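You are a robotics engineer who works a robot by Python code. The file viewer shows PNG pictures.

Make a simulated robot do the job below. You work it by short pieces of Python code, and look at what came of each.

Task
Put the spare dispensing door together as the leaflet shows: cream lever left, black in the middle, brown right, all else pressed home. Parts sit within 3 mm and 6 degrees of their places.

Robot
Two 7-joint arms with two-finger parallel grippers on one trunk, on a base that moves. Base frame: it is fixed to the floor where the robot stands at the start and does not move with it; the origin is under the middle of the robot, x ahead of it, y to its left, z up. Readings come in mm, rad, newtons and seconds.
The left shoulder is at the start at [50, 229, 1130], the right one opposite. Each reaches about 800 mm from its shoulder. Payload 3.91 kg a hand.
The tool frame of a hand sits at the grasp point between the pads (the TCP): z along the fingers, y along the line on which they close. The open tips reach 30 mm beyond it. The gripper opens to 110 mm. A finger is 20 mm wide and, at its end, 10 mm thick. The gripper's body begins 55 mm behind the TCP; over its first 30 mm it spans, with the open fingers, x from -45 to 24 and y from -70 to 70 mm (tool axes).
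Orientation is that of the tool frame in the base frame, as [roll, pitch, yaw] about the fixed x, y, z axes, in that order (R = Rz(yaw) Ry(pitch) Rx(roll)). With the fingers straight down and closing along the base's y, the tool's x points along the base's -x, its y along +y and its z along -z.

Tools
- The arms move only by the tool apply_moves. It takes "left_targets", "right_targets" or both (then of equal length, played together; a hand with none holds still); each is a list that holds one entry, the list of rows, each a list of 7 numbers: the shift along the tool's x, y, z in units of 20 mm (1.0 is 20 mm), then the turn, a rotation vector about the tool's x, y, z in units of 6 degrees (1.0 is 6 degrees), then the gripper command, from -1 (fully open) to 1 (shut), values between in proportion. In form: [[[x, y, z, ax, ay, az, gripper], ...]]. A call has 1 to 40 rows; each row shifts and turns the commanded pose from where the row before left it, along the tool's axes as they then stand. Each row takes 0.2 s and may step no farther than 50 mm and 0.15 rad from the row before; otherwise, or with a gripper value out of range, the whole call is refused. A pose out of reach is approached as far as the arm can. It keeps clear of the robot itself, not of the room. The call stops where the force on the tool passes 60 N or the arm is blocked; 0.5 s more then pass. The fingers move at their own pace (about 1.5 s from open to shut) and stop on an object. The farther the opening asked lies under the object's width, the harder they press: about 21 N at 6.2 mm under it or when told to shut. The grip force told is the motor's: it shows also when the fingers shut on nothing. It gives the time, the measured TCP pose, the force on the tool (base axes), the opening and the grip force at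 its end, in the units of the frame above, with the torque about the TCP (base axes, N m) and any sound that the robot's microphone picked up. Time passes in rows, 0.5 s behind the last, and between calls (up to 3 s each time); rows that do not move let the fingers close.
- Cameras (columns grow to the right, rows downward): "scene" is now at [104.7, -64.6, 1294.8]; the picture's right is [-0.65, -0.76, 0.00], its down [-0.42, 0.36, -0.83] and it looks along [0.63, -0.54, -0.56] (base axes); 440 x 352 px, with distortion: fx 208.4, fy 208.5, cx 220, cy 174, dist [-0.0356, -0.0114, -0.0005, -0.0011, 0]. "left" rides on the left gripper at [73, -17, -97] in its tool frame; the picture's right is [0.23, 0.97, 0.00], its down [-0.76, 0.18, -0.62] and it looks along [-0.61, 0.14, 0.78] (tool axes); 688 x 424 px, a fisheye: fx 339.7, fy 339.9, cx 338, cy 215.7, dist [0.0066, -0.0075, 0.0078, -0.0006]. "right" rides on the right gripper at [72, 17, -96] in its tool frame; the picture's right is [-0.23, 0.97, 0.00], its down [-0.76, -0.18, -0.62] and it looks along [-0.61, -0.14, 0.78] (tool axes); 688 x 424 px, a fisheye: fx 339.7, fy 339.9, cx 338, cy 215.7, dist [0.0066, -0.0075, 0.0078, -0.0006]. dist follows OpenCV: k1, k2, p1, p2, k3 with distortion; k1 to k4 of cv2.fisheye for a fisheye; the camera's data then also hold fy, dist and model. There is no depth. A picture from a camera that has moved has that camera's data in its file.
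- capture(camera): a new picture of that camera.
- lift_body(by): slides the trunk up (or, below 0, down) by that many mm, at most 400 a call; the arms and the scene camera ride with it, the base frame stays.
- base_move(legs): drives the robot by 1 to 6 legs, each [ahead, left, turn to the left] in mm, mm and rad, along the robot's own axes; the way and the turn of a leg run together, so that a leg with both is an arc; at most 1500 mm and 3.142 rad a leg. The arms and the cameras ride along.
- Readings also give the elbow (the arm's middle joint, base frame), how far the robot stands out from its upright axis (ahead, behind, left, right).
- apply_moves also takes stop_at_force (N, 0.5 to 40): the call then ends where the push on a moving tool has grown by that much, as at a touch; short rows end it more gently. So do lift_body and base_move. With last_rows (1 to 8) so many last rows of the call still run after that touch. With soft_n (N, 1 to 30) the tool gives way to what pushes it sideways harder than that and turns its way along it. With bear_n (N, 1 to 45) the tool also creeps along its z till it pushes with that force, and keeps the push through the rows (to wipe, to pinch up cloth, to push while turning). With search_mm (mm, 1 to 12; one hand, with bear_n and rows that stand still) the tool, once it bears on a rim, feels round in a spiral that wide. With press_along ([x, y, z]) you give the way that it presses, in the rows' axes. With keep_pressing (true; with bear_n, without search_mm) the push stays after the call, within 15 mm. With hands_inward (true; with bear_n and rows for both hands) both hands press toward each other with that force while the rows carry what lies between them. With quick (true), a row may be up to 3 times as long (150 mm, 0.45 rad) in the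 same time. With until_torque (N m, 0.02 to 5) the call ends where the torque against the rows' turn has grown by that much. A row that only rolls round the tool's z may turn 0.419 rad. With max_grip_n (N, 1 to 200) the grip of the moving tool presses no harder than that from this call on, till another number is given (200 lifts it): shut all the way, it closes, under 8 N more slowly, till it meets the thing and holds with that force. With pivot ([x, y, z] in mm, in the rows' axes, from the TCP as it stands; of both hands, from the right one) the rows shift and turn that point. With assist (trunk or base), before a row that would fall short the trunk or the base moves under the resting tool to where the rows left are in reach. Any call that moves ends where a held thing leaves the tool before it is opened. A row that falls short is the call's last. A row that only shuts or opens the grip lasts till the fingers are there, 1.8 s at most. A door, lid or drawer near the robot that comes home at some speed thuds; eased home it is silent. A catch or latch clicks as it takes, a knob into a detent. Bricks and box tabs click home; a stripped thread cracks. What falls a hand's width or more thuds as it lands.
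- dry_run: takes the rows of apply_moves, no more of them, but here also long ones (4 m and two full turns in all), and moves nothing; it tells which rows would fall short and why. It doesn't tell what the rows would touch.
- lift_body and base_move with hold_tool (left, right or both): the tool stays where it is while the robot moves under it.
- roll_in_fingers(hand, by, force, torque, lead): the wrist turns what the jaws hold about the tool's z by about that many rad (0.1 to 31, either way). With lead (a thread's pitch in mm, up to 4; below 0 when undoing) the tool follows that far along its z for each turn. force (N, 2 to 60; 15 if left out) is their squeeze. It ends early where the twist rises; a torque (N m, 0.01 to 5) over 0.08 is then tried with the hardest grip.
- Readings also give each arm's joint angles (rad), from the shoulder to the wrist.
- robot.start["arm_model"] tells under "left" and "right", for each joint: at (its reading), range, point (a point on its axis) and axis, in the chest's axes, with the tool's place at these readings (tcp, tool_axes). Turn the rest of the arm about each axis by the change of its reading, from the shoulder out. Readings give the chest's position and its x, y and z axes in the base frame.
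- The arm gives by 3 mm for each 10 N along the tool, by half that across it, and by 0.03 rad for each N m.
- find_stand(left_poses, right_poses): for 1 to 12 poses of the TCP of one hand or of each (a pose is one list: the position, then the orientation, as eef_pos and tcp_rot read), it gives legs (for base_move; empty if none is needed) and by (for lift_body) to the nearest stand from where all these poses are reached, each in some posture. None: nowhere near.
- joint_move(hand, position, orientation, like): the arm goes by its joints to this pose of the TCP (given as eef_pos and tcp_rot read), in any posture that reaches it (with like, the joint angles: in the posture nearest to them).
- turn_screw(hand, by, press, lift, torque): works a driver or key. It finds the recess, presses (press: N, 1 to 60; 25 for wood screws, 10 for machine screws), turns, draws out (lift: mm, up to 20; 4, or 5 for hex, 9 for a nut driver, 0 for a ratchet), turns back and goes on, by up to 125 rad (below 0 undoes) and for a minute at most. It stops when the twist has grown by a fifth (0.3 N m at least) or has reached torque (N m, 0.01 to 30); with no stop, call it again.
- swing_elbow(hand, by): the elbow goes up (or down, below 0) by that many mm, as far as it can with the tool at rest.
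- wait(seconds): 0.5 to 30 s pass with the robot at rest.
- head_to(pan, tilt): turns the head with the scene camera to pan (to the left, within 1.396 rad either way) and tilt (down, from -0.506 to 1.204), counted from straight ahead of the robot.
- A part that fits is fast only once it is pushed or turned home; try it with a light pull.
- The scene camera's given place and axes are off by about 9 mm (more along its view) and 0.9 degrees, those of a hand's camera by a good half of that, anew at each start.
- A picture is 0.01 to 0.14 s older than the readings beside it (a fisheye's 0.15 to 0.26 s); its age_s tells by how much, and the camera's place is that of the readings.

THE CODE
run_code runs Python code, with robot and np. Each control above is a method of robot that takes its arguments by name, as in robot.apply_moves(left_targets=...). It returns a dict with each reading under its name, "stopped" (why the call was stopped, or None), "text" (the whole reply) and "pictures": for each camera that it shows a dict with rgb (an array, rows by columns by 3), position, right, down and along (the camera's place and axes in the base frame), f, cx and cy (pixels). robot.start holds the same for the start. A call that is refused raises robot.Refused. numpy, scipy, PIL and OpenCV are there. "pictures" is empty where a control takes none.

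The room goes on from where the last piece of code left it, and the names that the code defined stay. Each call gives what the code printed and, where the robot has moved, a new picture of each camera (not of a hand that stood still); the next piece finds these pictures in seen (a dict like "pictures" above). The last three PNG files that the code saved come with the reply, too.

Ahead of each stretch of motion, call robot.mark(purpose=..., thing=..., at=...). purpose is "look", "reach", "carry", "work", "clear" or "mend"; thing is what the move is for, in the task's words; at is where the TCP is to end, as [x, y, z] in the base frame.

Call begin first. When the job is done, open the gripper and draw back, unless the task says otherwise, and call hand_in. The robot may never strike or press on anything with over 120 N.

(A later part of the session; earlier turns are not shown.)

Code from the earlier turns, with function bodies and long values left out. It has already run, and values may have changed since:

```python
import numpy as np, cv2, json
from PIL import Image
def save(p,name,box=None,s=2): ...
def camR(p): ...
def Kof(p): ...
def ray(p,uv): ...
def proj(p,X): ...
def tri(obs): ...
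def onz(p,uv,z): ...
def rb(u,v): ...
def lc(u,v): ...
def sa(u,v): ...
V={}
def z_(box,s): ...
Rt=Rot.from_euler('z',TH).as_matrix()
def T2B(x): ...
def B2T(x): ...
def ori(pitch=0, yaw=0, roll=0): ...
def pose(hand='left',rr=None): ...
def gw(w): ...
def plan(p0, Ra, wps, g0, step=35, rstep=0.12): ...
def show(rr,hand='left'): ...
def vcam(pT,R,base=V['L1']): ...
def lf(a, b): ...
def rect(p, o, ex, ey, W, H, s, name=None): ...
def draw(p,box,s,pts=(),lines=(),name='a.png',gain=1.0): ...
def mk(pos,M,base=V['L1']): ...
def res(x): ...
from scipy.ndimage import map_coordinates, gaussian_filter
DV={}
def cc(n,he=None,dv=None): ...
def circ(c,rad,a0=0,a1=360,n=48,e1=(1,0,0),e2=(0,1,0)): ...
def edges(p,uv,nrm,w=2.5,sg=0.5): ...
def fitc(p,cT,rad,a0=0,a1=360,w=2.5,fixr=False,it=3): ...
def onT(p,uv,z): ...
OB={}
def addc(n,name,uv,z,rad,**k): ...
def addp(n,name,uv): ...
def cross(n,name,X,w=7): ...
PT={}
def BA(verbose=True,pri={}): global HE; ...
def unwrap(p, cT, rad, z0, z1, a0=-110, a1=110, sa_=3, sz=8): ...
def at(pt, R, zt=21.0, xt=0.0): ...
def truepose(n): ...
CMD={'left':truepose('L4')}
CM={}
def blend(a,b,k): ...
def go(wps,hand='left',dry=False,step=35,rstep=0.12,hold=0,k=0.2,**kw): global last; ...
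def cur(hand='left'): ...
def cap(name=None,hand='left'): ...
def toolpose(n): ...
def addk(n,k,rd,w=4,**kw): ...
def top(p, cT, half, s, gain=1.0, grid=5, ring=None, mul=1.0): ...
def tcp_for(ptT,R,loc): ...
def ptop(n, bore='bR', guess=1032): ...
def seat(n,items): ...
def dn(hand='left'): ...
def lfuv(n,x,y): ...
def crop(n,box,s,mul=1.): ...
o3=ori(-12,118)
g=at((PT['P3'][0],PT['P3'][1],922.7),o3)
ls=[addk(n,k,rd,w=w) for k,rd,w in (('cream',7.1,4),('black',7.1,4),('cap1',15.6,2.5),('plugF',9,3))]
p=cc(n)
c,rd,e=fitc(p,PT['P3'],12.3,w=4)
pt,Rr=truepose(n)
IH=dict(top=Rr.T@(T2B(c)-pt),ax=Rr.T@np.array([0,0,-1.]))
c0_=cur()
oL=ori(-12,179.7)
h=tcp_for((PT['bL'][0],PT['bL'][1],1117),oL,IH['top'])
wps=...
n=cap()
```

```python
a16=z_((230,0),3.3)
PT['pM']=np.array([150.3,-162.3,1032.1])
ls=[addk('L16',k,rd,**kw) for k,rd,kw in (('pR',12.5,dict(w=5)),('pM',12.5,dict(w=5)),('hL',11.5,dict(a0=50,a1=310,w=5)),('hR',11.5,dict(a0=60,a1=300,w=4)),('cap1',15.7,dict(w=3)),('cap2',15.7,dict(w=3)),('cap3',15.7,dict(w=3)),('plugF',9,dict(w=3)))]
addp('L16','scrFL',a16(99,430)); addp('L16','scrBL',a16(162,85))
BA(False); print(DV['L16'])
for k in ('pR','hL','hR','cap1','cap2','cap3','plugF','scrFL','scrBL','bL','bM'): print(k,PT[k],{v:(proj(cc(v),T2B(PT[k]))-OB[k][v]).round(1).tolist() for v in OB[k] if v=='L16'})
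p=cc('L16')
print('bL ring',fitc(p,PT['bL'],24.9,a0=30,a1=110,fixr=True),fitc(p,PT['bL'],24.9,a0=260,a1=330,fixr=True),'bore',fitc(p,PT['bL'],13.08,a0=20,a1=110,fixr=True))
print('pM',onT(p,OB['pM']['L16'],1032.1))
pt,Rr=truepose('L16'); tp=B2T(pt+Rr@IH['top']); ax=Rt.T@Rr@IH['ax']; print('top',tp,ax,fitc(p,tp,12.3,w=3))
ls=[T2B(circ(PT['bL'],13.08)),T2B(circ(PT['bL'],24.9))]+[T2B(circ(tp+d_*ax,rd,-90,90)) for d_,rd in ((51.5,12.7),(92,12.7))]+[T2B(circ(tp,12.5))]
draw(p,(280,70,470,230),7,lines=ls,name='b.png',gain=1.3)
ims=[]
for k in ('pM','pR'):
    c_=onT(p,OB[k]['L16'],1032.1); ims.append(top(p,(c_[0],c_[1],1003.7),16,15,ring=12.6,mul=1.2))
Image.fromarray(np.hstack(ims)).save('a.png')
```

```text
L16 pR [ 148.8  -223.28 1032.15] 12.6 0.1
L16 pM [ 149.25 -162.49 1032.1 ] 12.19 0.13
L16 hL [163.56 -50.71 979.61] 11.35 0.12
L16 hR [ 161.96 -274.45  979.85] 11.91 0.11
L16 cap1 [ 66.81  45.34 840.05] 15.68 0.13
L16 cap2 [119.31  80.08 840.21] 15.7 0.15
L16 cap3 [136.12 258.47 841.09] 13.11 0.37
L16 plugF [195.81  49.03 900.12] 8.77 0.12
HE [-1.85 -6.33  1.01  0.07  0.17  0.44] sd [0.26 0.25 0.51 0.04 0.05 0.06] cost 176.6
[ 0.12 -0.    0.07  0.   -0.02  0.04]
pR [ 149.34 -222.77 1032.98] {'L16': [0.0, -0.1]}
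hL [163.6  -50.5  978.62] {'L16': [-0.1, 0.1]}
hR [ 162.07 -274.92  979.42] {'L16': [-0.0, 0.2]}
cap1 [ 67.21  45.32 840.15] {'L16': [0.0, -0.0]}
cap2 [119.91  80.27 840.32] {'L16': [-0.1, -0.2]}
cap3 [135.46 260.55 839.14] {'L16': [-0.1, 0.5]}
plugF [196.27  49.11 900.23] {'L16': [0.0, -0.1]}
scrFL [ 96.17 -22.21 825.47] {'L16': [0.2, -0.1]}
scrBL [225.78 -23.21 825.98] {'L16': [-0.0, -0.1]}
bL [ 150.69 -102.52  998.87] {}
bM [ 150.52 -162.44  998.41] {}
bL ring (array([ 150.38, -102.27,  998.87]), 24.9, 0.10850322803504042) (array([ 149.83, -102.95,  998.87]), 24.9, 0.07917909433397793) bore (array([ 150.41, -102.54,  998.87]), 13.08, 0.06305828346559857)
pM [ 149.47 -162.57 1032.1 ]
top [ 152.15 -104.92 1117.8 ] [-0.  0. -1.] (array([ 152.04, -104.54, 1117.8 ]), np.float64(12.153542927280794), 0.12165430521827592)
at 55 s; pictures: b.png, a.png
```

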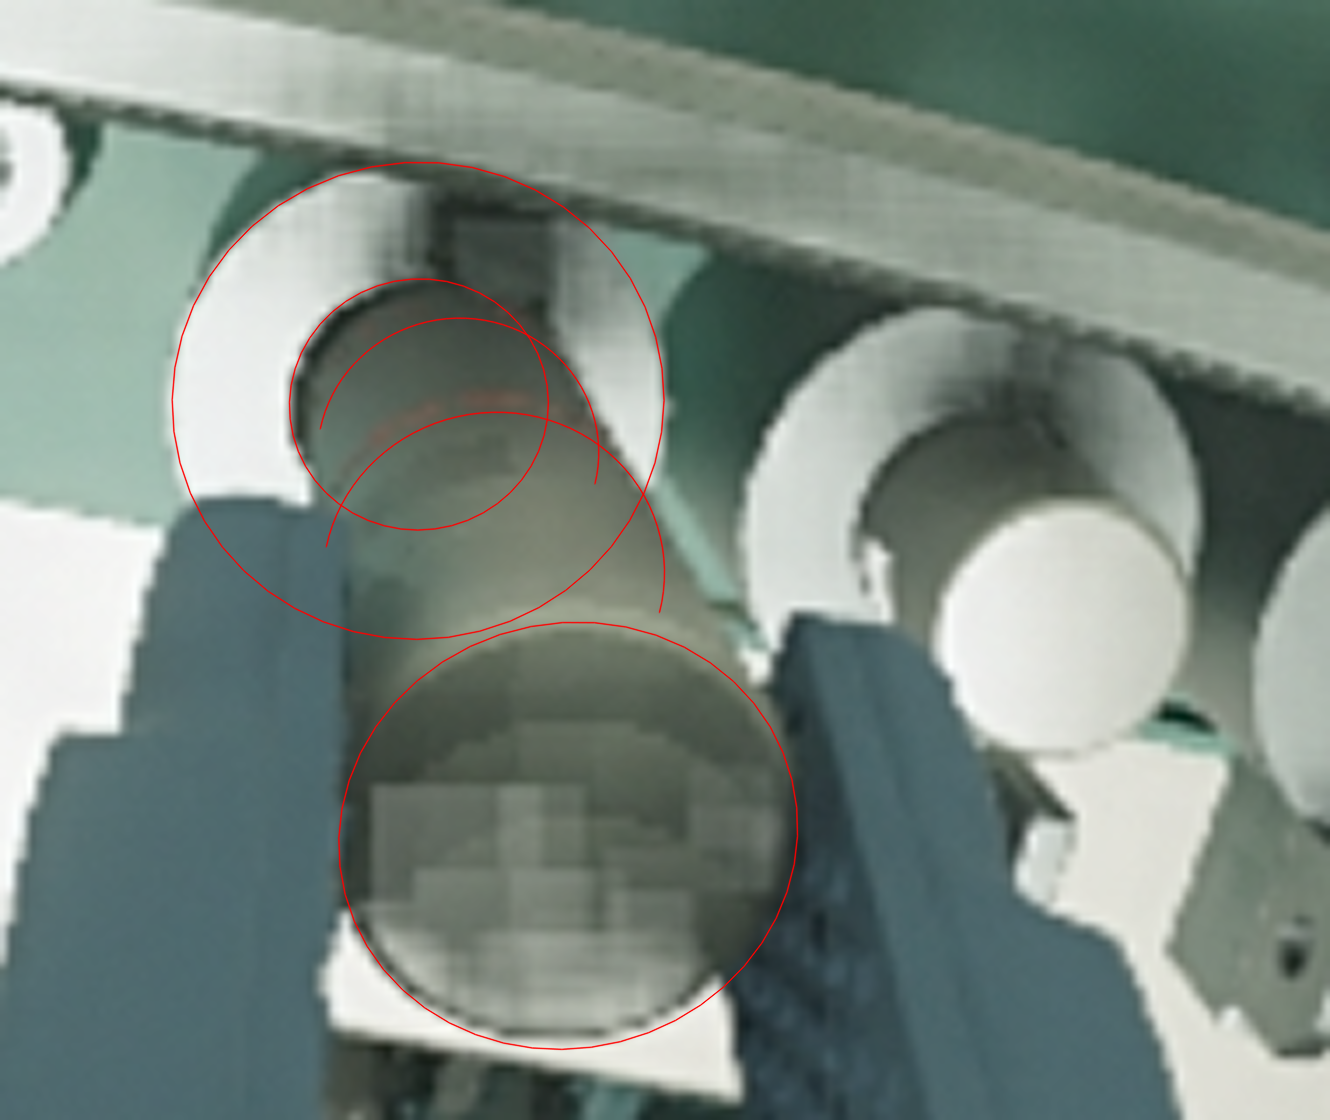

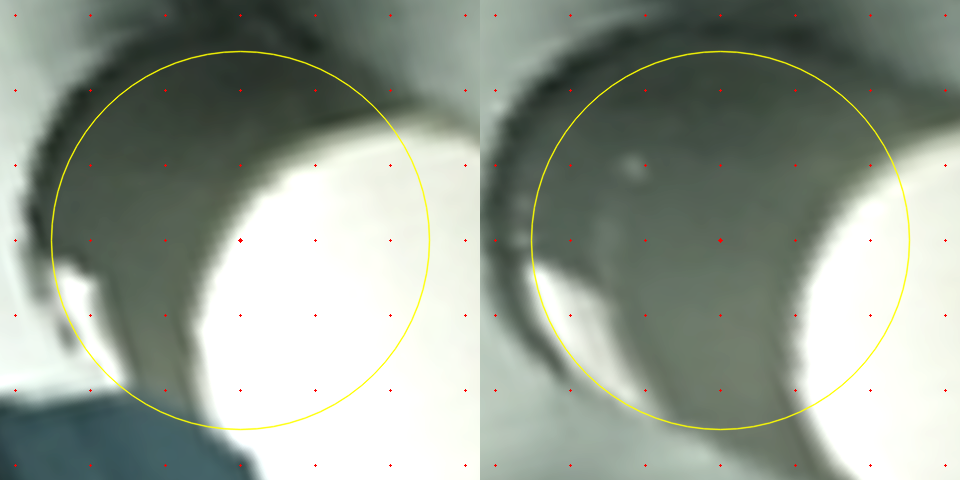

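```python
OB['cap3'].pop('L16',None)
CMD['left']=truepose('L16'); loc=IH['top']; t0=np.array([149.9,-102.7,0])
robot.mark(purpose="work",thing="press third piston into the left barrel",at=T2B(tcp_for(t0+[0,0,1032],oL,loc)).round().tolist())
rr=go([(tcp_for(t0+[0,0,1114],oL,loc),oL,None,2.5),(tcp_for(t0+[0,0,1036],oL,loc),oL,None,5),(tcp_for(t0+[0,0,1022],oL,loc),oL,None,2)],stop_at_force=16,k=0)
n=cap(); Image.fromarray(crop(n,(200,0,688,320),3.0,1.1)).save('a.png')
```

```text
t 57.1 stop: stopped in row 7 (left hand): the force on the tool changed by as much as was asked; the commanded pose now lies on the row's line, as far along as the tool got | T [ 143.79 -103.12 1112.4 ] z [0.215, -0.004, -0.977] y [-0.009, -1.0, 0.003] | F(T) [ 0.66 -0.29 -3.  ] M [-0.02 -0.01 -0.01] w 25.5 gf 20.9
   > left joints allow a turn about the tool's z of: [4.014, -2.269]
   > stopped in row 7 (left hand): the force on the tool changed by as much as was asked; the commanded pose now lies on the row's line, as far along as the tool got
   err [-1.27 -0.75 80.86] [-0.15 -0.43 -0.19] q [2.241, 0.328, -1.951, 1.536, -1.122, 1.377, 1.061] 25 rows
L17 tool [ 143.89 -103.32 1112.69] cmd [ 143.79 -103.12 1112.4 ]
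at 57 s; pictures: scene, left, a.png
```

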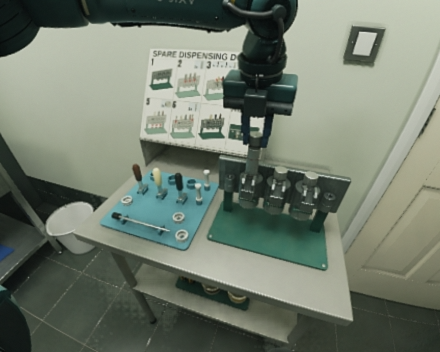

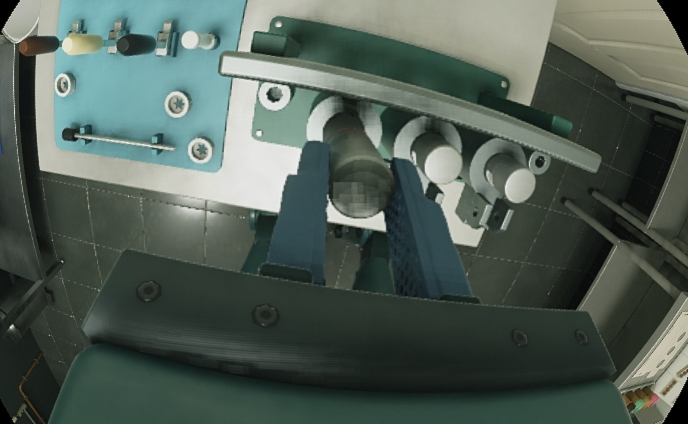

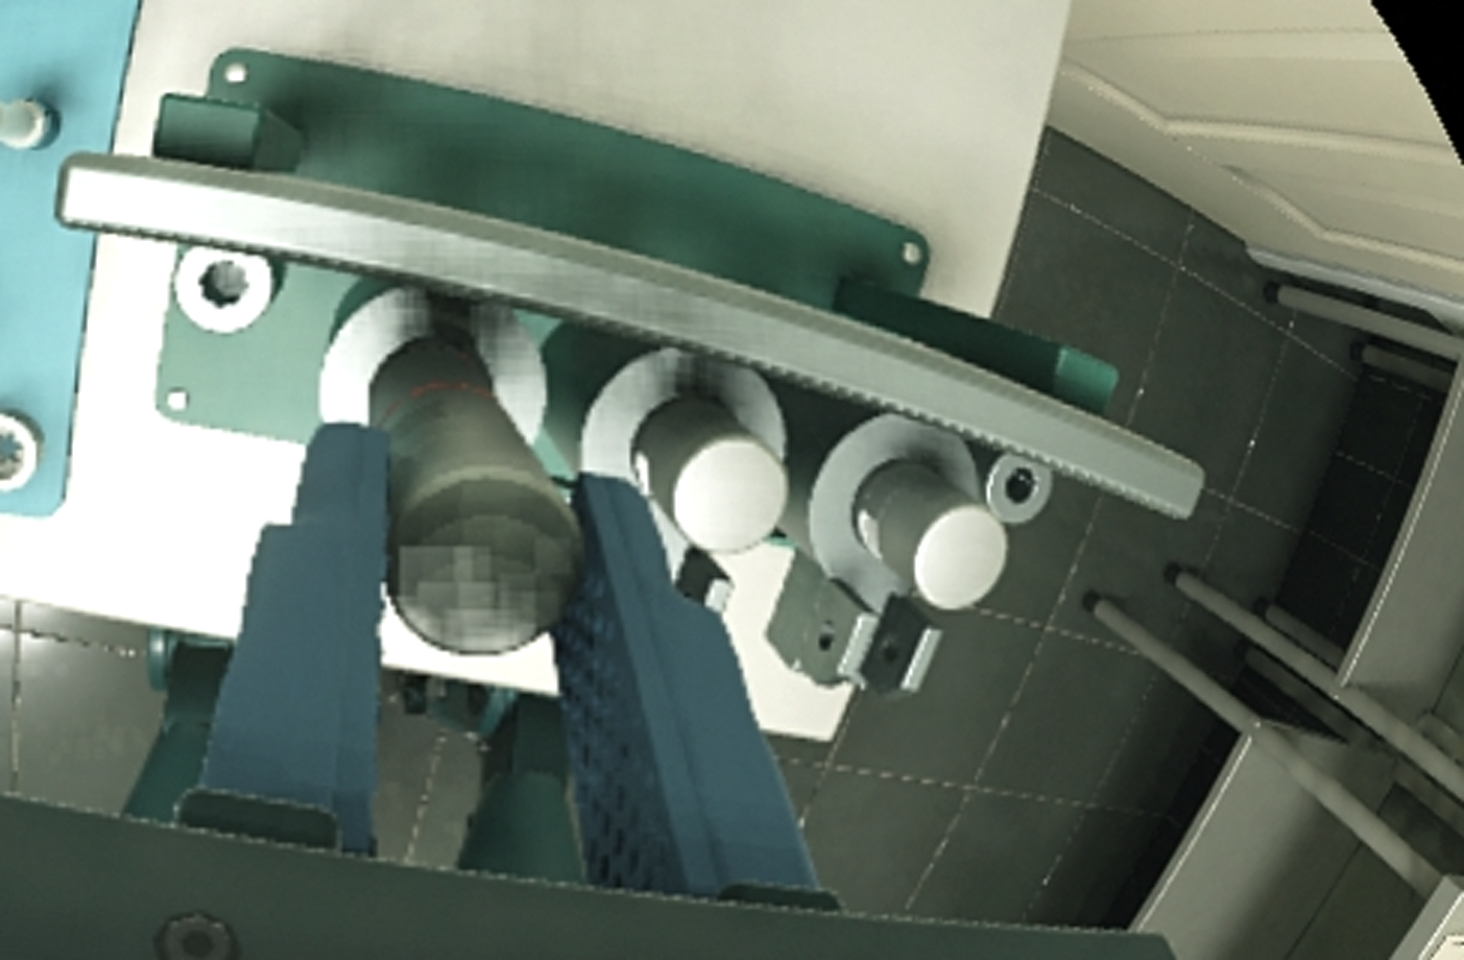

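```python
a17=z_((200,0),3.0)
for k,rd,kw in (('pR',12.5,dict(w=5)),('pM',12.3,dict(w=5)),('hL',11.5,dict(a0=50,a1=310,w=5)),('hR',11.5,dict(a0=60,a1=300,w=4)),('cap1',15.7,dict(w=3)),('cap2',15.7,dict(w=3)),('plugF',9,dict(w=3))): addk('L17',k,rd,**kw)
addp('L17','scrFL',a17(177,399)); addp('L17','scrBL',a17(236,72)); CM.pop('L17',None)
BA(False); print(DV['L17'])
p=cc('L17')
print('bL ring',fitc(p,PT['bL'],24.9,a0=30,a1=110,fixr=True),fitc(p,PT['bL'],24.9,a0=260,a1=330,fixr=True))
pt,Rr=truepose('L17'); tp=B2T(pt+Rr@IH['top']); ax=Rt.T@Rr@IH['ax']; print('top',tp,ax,fitc(p,tp,12.3,w=3))
ls=[T2B(circ(PT['bL'],13.08)),T2B(circ(PT['bL'],24.9))]+[T2B(circ(tp+d_*ax,rd,-90,90)) for d_,rd in ((51.5,12.7),)]+[T2B(circ(tp,12.5))]
a=draw(p,(295,85,405,225),7,lines=ls,name=None,gain=1.5); b=draw(p,(295,85,405,225),7,name=None,gain=1.5)
Image.fromarray(np.hstack([a,b])).save('b.png')
def ringfit(n,tp,ax,d_,a0,a1):
    # red ring: find centre at known height from redness ridge
    p=cc(n); im=p['rgb'].astype(float); red=gaussian_filter(im[...,0]-im[...,1],.5); c=tp+d_*ax; best=[]
    for du in np.arange(-4,4.01,.1):
        for dv in np.arange(-4,4.01,.1):
            uv=proj(p,T2B(circ(c+[du,dv,0],12.75,a0,a1,30))); best.append((map_coordinates(red,[uv[:,1],uv[:,0]],order=1).mean(),du,dv))
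    b=max(best); return c+[b[1],b[2],0],np.round(b,2)
print(ringfit('L17',tp,ax,51.5,-70,50))
for n in ('L15','L16'):
    pt,Rr=truepose(n); print(n,ringfit(n,B2T(pt+Rr@IH['top']),Rt.T@Rr@IH['ax'],51.5,*( (-70,50) if n=='L16' else (-130,-10))))
s=robot.capture(camera='scene')['pictures']['scene']; save(s,'a.png',(225,110,295,220),9)
```

```text
L17 pR [ 148.02 -224.56 1032.98] 12.59 0.05
L17 pM [ 148.2  -164.39 1032.1 ] 12.34 0.15
L17 hL [162.67 -51.72 978.62] 11.42 0.1
L17 hR [ 161.21 -276.66  979.42] 12.07 0.12
L17 cap1 [ 66.24  44.51 840.15] 15.74 0.17
L17 cap2 [118.96  79.35 840.32] 15.65 0.12
L17 plugF [195.45  48.16 900.23] 8.82 0.07
HE [-1.82 -6.53  0.84  0.06  0.2   0.47] sd [0.24 0.24 0.5  0.04 0.05 0.05] cost 174.3
[ 0.69  0.78 -0.73  0.03 -0.   -0.01]
bL ring (array([ 150.07, -102.73,  999.11]), 24.9, 0.06245130560719225) (array([ 150.14, -103.33,  999.11]), 24.9, 0.07078159753327469)
top [ 149.46 -102.99 1102.75] [ 0.01  0.   -1.  ] (array([ 149.48, -102.56, 1102.75]), np.float64(12.217639628411323), 0.08813056758272708)
(array([ 150.  , -102.08, 1051.25]), array([-0.08,  0.2 ,  0.9 ]))
L15 (array([271.26, 240.02, 880.33]), array([-35.22,   4.  ,  -4.  ]))
L16 (array([ 152.54, -104.02, 1066.52]), array([0.13, 0.7 , 1.1 ]))
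at 57 s; pictures: b.png, a.png
```

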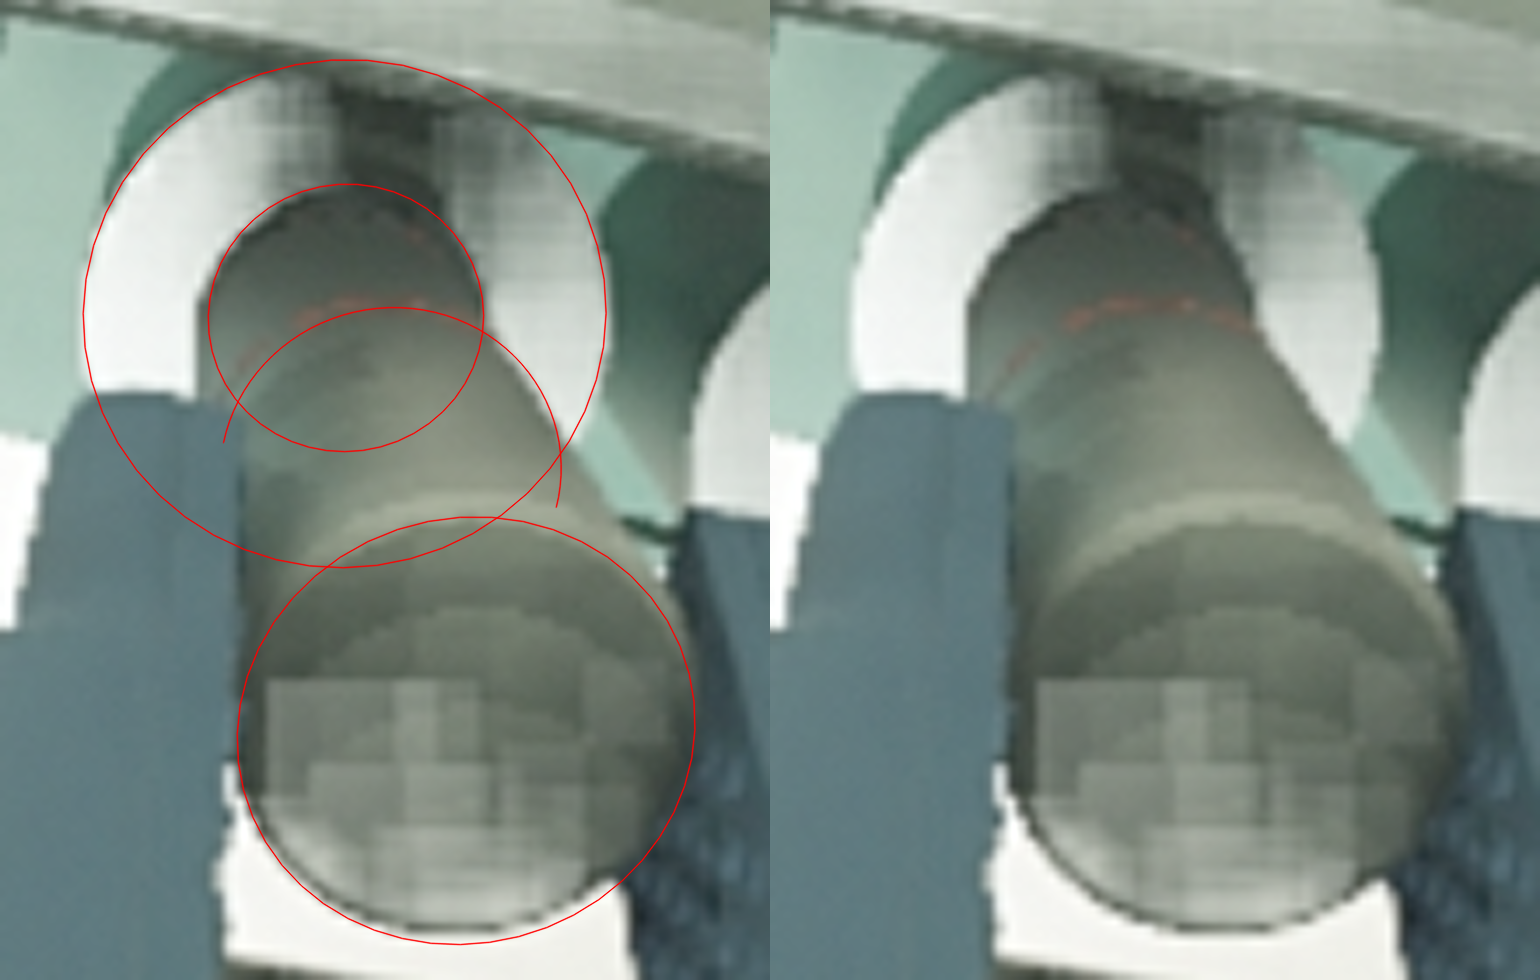

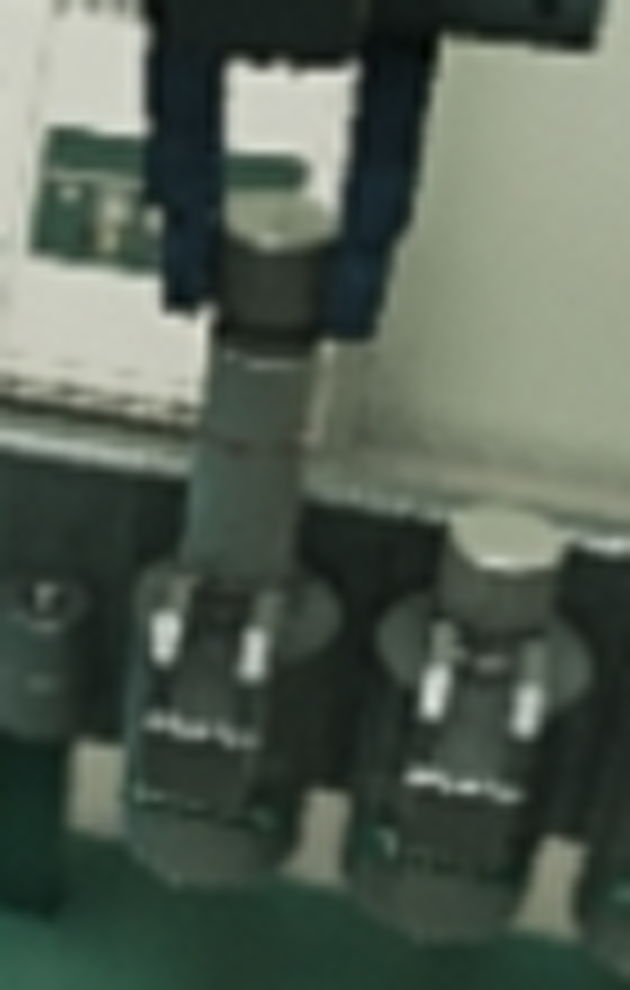

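```python
c0_=cur(); dl=np.array([-0.1,-1.5,0])
robot.mark(purpose="mend",thing="third piston caught on the bore's rim",at=T2B(c0_+dl+[0,0,-70]).round().tolist())
rr=go([(c0_+dl+[0,0,0.5],None,None,2),(c0_+dl+[0,0,-6],None,None,2.2),(c0_+dl+[0,0,-66],None,None,5),(c0_+dl+[0,0,-80],None,None,2)],stop_at_force=16,k=0)
n=cap(); Image.fromarray(crop(n,(200,0,688,320),3.0,1.1)).save('a.png')
```

```text
t 62.3 stop: stopped in row 23 (left hand): the force on the tool changed by as much as was asked; the commanded pose now lies on the row's line, as far along as the tool got | T [ 144.14 -103.97 1040.7 ] z [0.208, -0.001, -0.978] y [-0.008, -1.0, -0.001] | F(T) [-0.38  0.44 -2.8 ] M [ 0.04 -0.    0.02] w 25.5 gf 21.1
   > left joints allow a turn about the tool's z of: [4.189, -2.094]
   > stopped in row 23 (left hand): the force on the tool changed by as much as was asked; the commanded pose now lies on the row's line, as far along as the tool got
   err [0.46 0.65 8.3 ] [0.18 0.4  0.04] q [2.142, 0.333, -2.011, 1.628, -1.23, 1.248, 1.145] 23 rows
L18 tool [ 144.46 -103.84 1041.09] cmd [ 144.14 -103.97 1040.7 ]
at 62 s; pictures: scene, left, a.png
```

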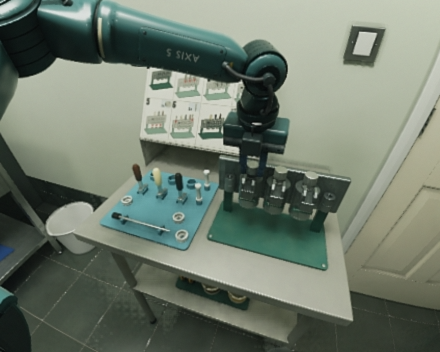

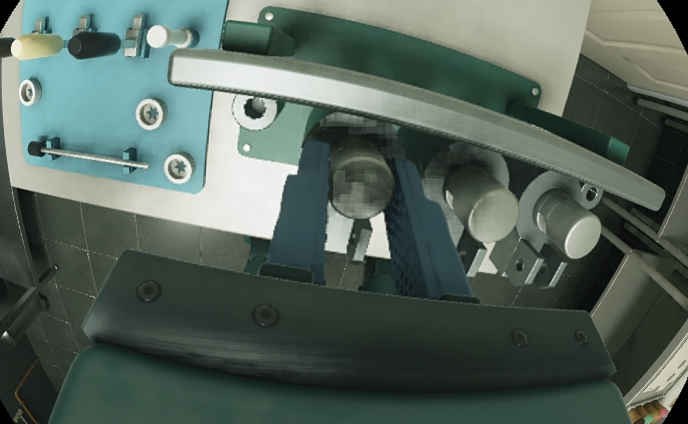

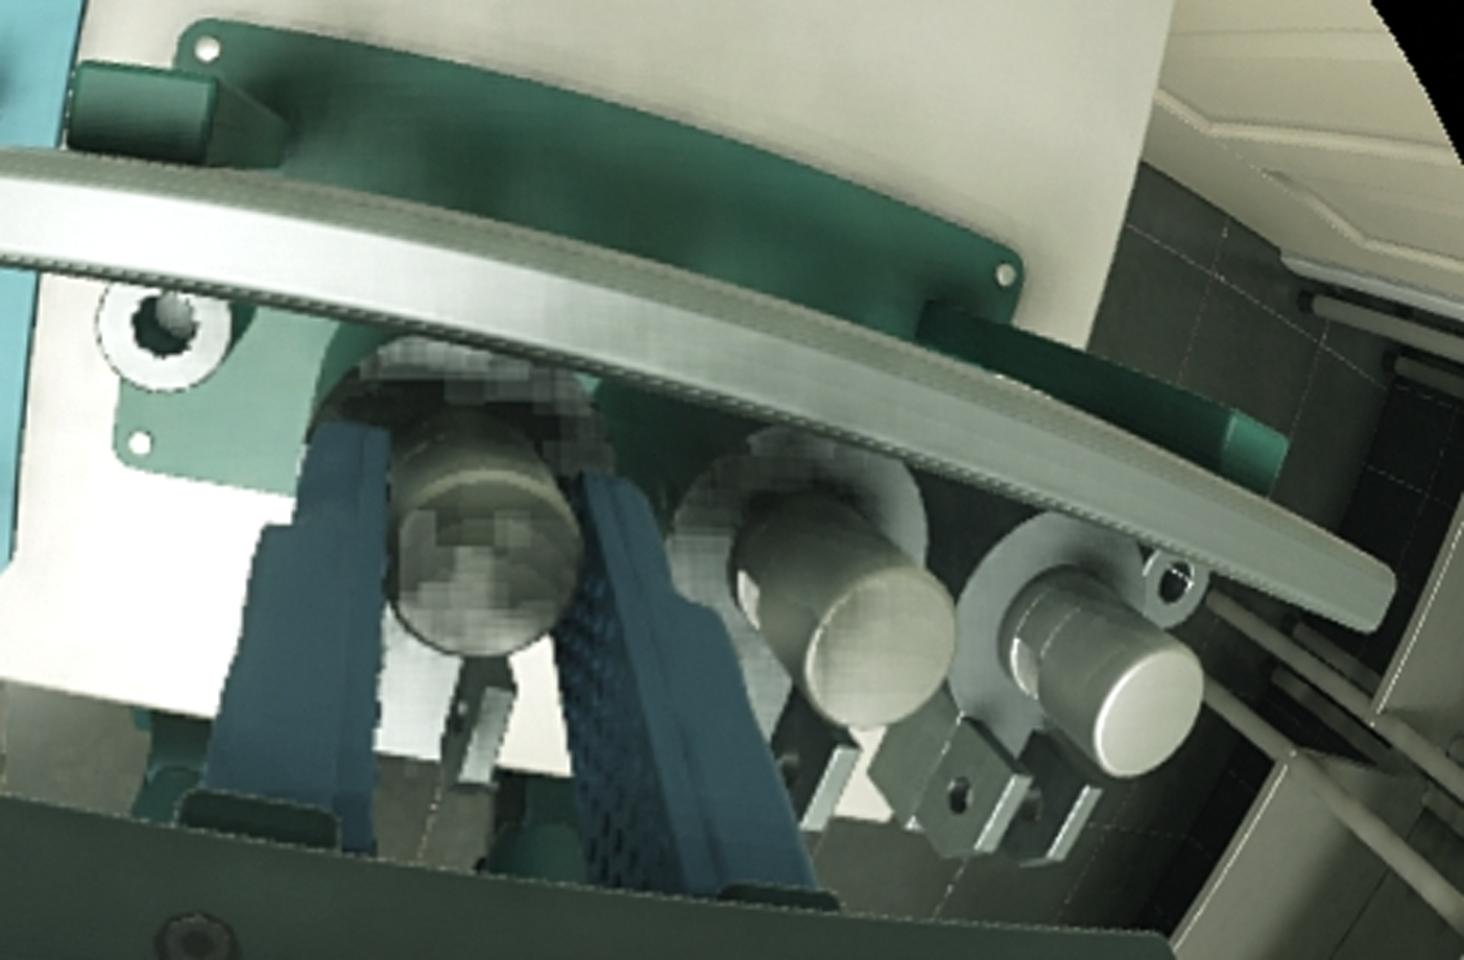

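```python
for k,rd,kw in (('pR',12.5,dict(w=5)),('pM',12.3,dict(w=5)),('hL',11.5,dict(a0=60,a1=300,w=5)),('cap1',15.7,dict(w=3)),('cap2',15.7,dict(w=3)),('plugF',9,dict(w=3))): addk('L18',k,rd,**kw)
addp('L18','scrFL',a17(140,442)); addp('L18','scrBL',a17(206,47)); CM.pop('L18',None)
BA(False); print(DV['L18'],ptop('L18','bL'),PT['pM'],PT['pR'])
def gcrop(n,box,s,mul=1.,step=10):
    im=crop(n,box,s,mul)
    for x in range(-(-box[0]//step)*step,box[2],step):
        X=int((x-box[0]+.5)*s); cv2.line(im,(X,0),(X,8),(255,0,0),1); cv2.putText(im,str(x),(X-12,20),0,.4,(255,0,0),1)
    for y in range(-(-box[1]//step)*step,box[3],step):
        Y=int((y-box[1]+.5)*s); cv2.line(im,(0,Y),(8,Y),(255,0,0),1); cv2.putText(im,str(y),(10,Y+4),0,.4,(255,0,0),1)
    return im
Image.fromarray(np.hstack([gcrop('L11',(430,20,530,180),7),gcrop('L10',(425,0,525,160),7)])).save('a.png')
Image.fromarray(np.hstack([gcrop('L15',(455,20,595,180),6),gcrop('L14',(435,20,555,180),6)])).save('b.png')
Image.fromarray(np.hstack([gcrop('L5',(480,0,580,80),8),gcrop('L3',(420,10,500,90),8)])).save('c.png')
```

```text
L18 pR [ 148.95 -223.   1033.47] 12.71 0.15
L18 pM [ 152.65 -157.62 1040.88] 11.7 0.14
L18 hL [163.37 -51.3  978.87] 11.32 0.08
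L18 cap1 [ 66.47  44.98 840.28] 15.64 0.09
L18 cap2 [119.29  79.8  840.44] 15.61 0.08
L18 plugF [195.84  48.25 900.34] 8.84 0.05
HE [-1.89 -6.6   0.82  0.05  0.22  0.47] sd [0.23 0.22 0.48 0.03 0.04 0.05] cost 181.0
[-0.16  0.34 -0.1  -0.05 -0.06 -0.04] (np.float64(1033.7000000000025), np.float64(0.023223163841522627), np.float64(12.891701452252823)) [ 149.48 -162.84 1033.1 ] [ 148.93 -223.01 1033.49]
at 62 s; pictures: a.png, b.png, c.png
```

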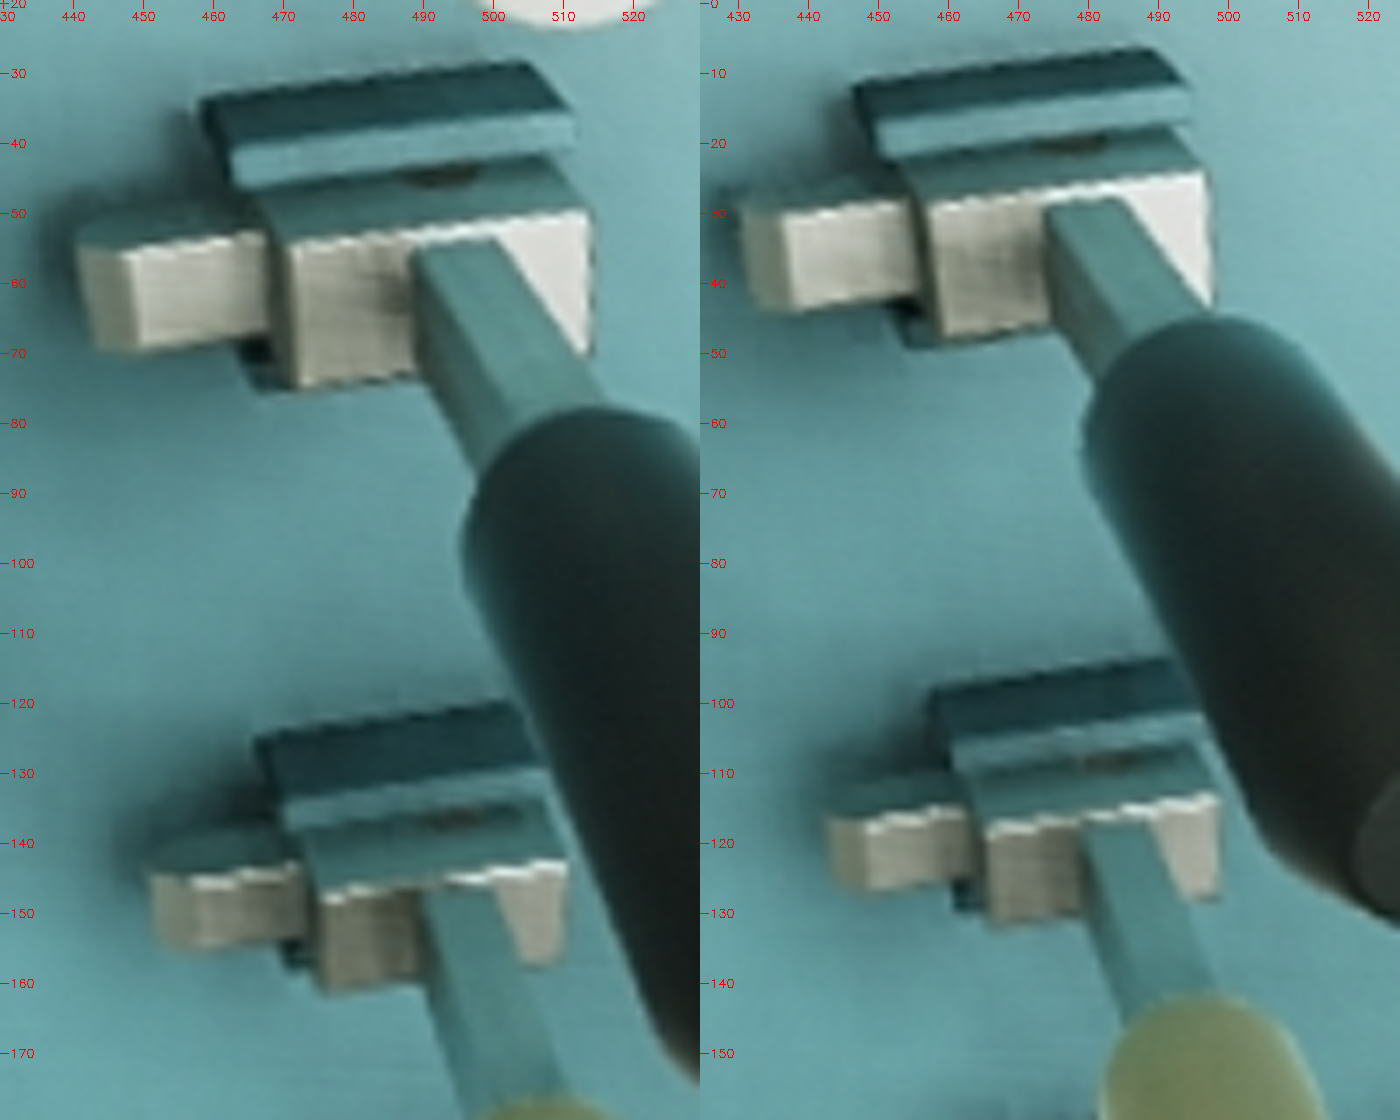

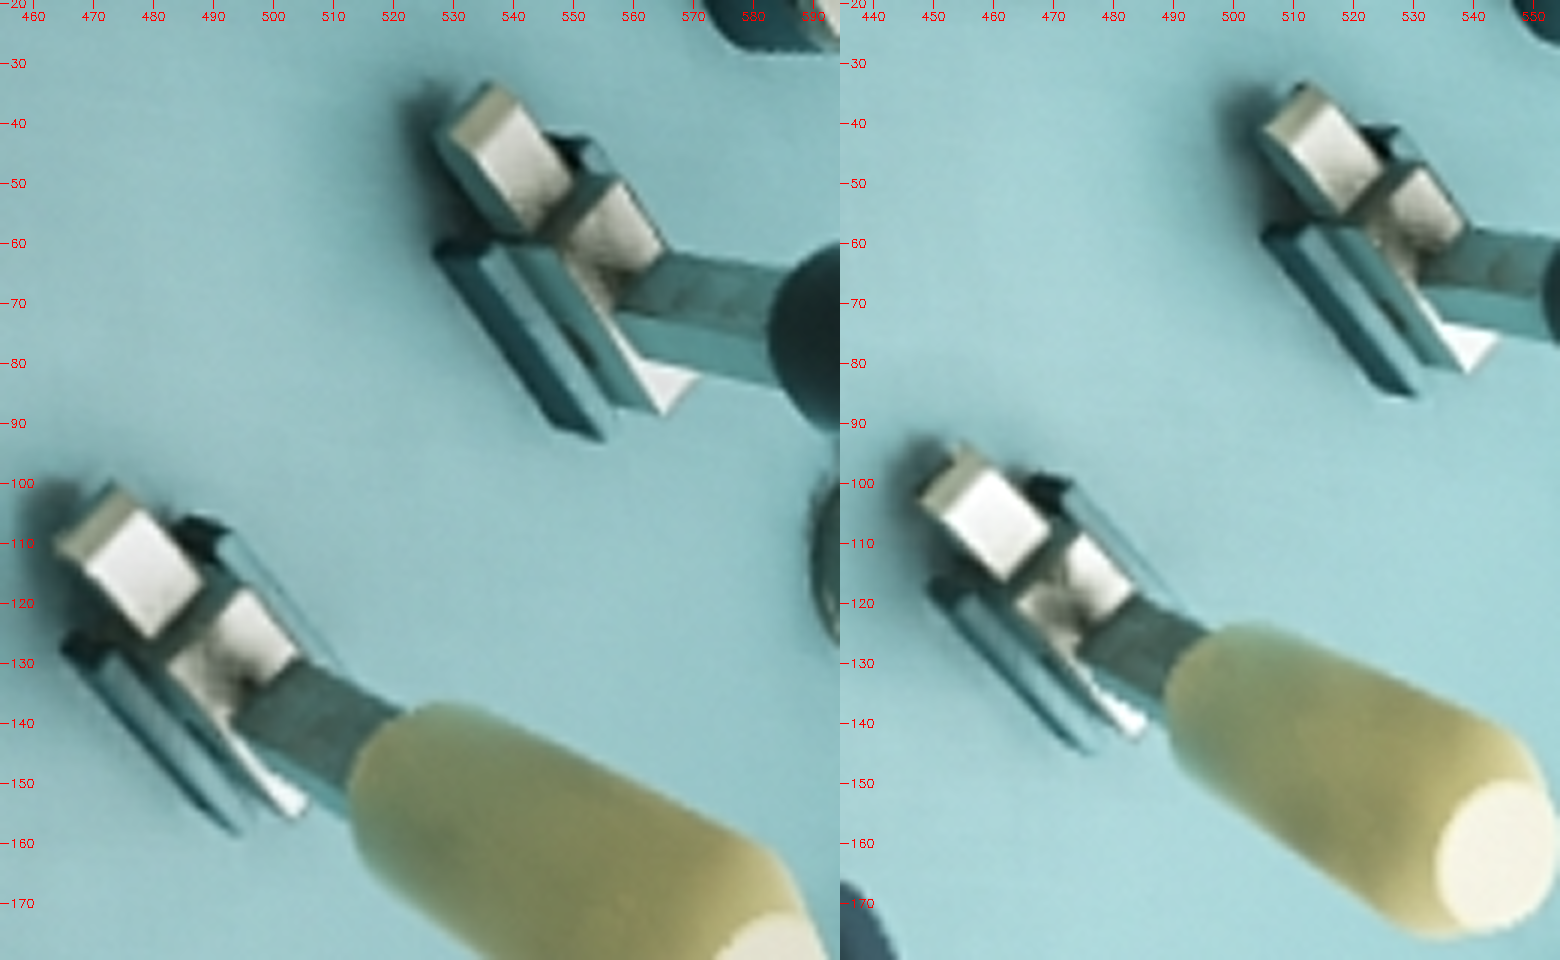

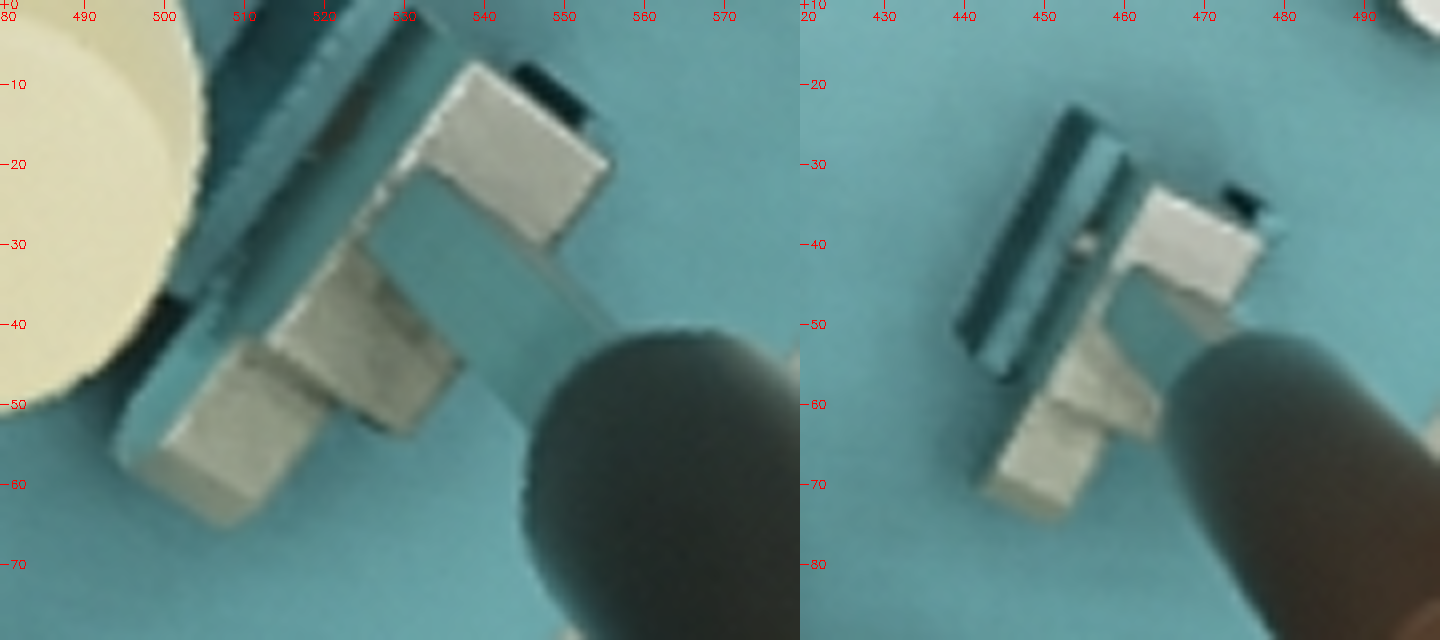

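```python
g11=z_((430,20),7); g10=lambda x,y:z_((425,0),7)(x-700,y); g15=z_((455,20),6); g14=lambda x,y:z_((435,20),6)(x-840,y)
LV={}
for nm,o in dict(
 hub_rear_R={'L11':g11(291,244),'L10':g10(930,202),'L15':g15(617,177),'L14':g14(1421,165)},
 hub_rear_L={'L11':g11(298,390),'L10':g10(943,338),'L15':g15(561,241),'L14':g14(1368,220)},
 hub_front_R={'L11':g11(587,208),'L10':g10(1207,170)},
 hub_front_L={'L11':g11(592,358),'L10':g10(1213,305),'L15':g15(663,416),'L14':g14(1468,374)},
 toe_top_R={'L11':g11(128,249),'L10':g10(784,211),'L15':g15(515,103),'L14':g14(1322,102)},
 toe_top_L={'L11':g11(137,348),'L10':g10(795,308),'L15':g15(474,151),'L14':g14(1284,146)},
 toe_tip_R={'L11':g11(78,243),'L10':g10(742,207),'L15':g15(495,81),'L14':g14(1303,85)},
 toe_tip_L={'L11':g11(93,349),'L10':g10(752,308),'L15':g15(451,133),'L14':g14(1263,130)},
 cheekR_rear_bot={'L11':g11(199,100),'L10':g10(851,86)},
 cheekR_rear_top={'L11':g11(230,150),'L10':g10(874,123)},
 cheekL_rear_bot={'L15':g15(433,252),'L14':g14(1260,236)},
 ).items():
    X,e=tri([(cc(n),uv) for n,uv in o.items()]); LV[nm]=B2T(X); print(nm,B2T(X),B2T(X)-PT['black'],[x.tolist() for x in e])
print(PT['black'],PT['cream'],PT['brown'])
def side(p,v,u0,u1,z0,z1,s,mul=1.,step=5):
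    # plane v=const, seen with +u to the right
    im=np.ascontiguousarray(np.clip(rect(p,(u0,v,z1),(1,0,0),(0,0,-1),u1-u0,z1-z0,s)*float(mul),0,255).astype(np.uint8))
    for u in np.arange(np.ceil(u0/step)*step,u1,step):
        for z in np.arange(np.ceil(z0/step)*step,z1,step): cv2.circle(im,(int((u-u0)*s),int((z1-z)*s)),1,(255,0,0),-1)
        cv2.putText(im,'%d'%u,(int((u-u0)*s)-12,12),0,.4,(255,0,0),1)
    for z in np.arange(np.ceil(z0/step)*step,z1,step): cv2.putText(im,'%d'%z,(2,int((z1-z)*s)+4),0,.4,(255,0,0),1)
    return im
vR=(LV['hub_rear_R'][1]); vL=LV['hub_rear_L'][1]
Image.fromarray(np.hstack([side(cc('L11'),vR,172,227,820,860,13,1.2),side(cc('L15'),vL,172,227,820,860,13,1.2)])).save('a.png')
```

```text
hub_rear_R [201.73  96.65 845.52] [ 13.48  -6.81 -87.44] [[-0.4, -0.2], [-0.1, -0.1], [0.2, 0.5], [0.1, 0.0]]
hub_rear_L [202.66 109.27 847.32] [ 14.41   5.81 -85.64] [[-0.4, -0.2], [-0.4, -0.2], [0.3, 0.4], [0.1, 0.4]]
hub_front_R [173.65 100.55 837.91] [-14.6   -2.91 -95.05] [[-0.1, -0.4], [0.1, 0.3]]
hub_front_L [176.37 110.41 845.96] [-11.88   6.95 -87.01] [[-0.3, -0.4], [0.1, 0.1], [-0.0, 0.1], [0.2, 0.2]]
toe_top_R [214.11  98.72 838.  ] [ 25.86  -4.74 -94.96] [[-0.8, -0.4], [-0.6, 0.1], [-0.2, 0.8], [0.8, 0.3]]
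toe_top_L [214.51 108.   839.06] [ 26.26   4.54 -93.9 ] [[-0.5, 0.0], [-0.3, -0.3], [-0.3, 0.6], [0.6, 0.1]]
toe_tip_R [217.48  98.41 836.47] [ 29.23  -5.05 -96.49] [[0.1, -0.3], [-0.3, 0.2], [-0.6, 0.6], [0.6, -0.3]]
toe_tip_L [217.88 108.24 837.64] [ 29.63   4.78 -95.32] [[-0.1, -0.0], [0.4, 0.0], [-0.6, 0.2], [0.4, -0.3]]
cheekR_rear_bot [202.56  95.68 817.38] [  14.31   -7.78 -115.58] [[-0.1, -0.3], [0.1, 0.3]]
cheekR_rear_top [203.33  93.71 832.84] [  15.08   -9.75 -100.12] [[-0.3, -0.2], [0.3, 0.2]]
cheekL_rear_bot [187.01  98.62 788.58] [  -1.24   -4.84 -144.38] [[-1.5, 0.1], [1.4, -0.0]]
[188.25 103.46 932.96] [188.87 174.05 932.91] [189.15 243.99 933.48]
at 62 s; pictures: a.png
```

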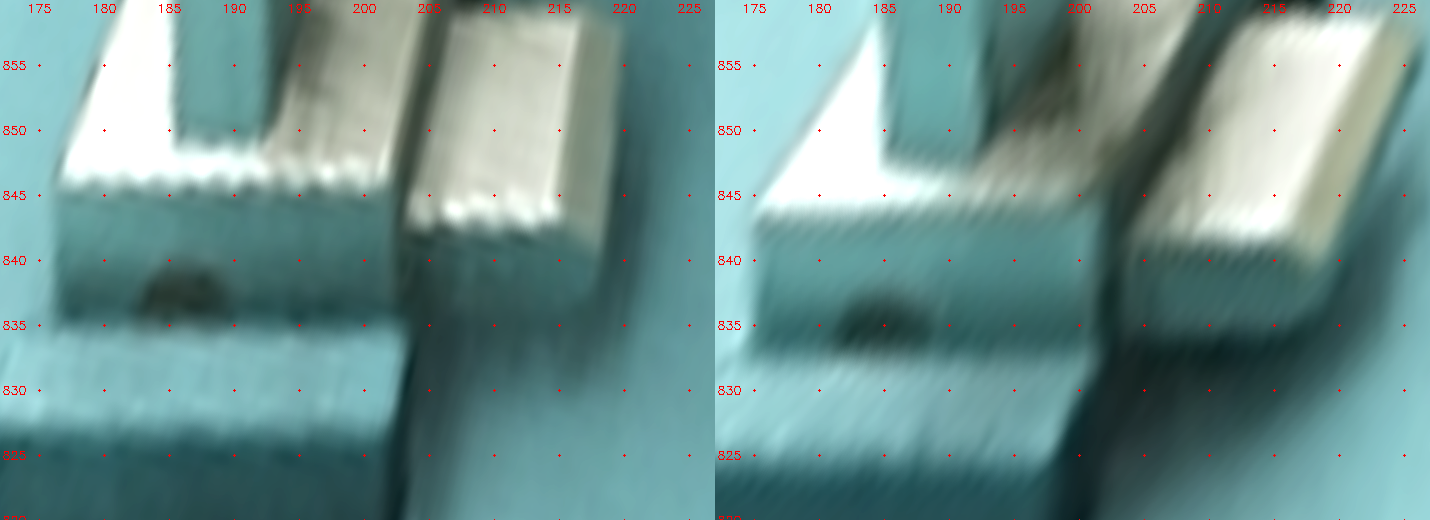

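```python
CMD['left']=blend(CMD['left'],truepose('L18'),.7)
c0_=cur(); oV=ori(20,8); g=at((PT['brown'][0],PT['brown'][1],911),oV,zt=16)
wps=[((150,-20,1092),ori(-4,132),gw(50),42),((160,100,1075),ori(8,75),None,42),((172,205,1030),ori(17,25),None,42),(g+[0,0,50],oV,None,25)]
d=go([(c0_+[-2,0,42],None)]+wps+[(g,oV),(g+[0,0,140],oV)],dry=True,rstep=.145)
robot.mark(purpose="clear",thing="third piston",at=T2B(c0_+[0,0,40]).round().tolist())
rr=go([(c0_,None,gw(38)),(c0_+[-2,0,42],None,gw(50),21)],k=.3)
robot.mark(purpose="reach",thing="brown lever",at=T2B(g).round().tolist())
rr=go(wps,hold=1,rstep=.145)
n=cap(); ls=[addk(n,k,7.1,w=6) for k in ('brown',)]; draw(cc(n),(160,0,560,260),3.5,lines=ls);
```

```text
31 rows; every row is in reach
t 63.8 stop: None | T [ 141.5  -103.95 1083.5 ] z [0.207, -0.001, -0.978] y [-0.008, -1.0, -0.001] | F(T) [-0.25  0.26 -0.1 ] M [0.03 0.01 0.01] w 49.8 gf 0.0
   > left joints allow a turn about the tool's z of: [4.189, -2.269]
   err [-0.93 -0.37  0.33] [0.05 0.19 0.  ] q [2.197, 0.339, -1.962, 1.592, -1.171, 1.333, 1.108] 4 rows
t 68.9 stop: None | T [182.57 243.42 979.7 ] z [0.333, 0.052, -0.941] y [-0.144, 0.99, 0.003] | F(T) [0.61 0.01 0.9 ] M [ 0.02 -0.07  0.03] w 49.8 gf 0.2
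   > left joints allow a turn about the tool's z of: [0.349, -5.411]
   err [-1.16  0.19  3.66] [0.15 0.31 0.29] q [1.908, 1.138, -1.934, 1.602, -1.63, 1.225, -2.536] 24 rows
L19 tool [183.15 243.62 977.97] cmd [183.5  243.26 976.77]
L19 brown [188.95 241.74 933.48] 7.03 0.14
at 69 s; pictures: scene, left, a.png
```

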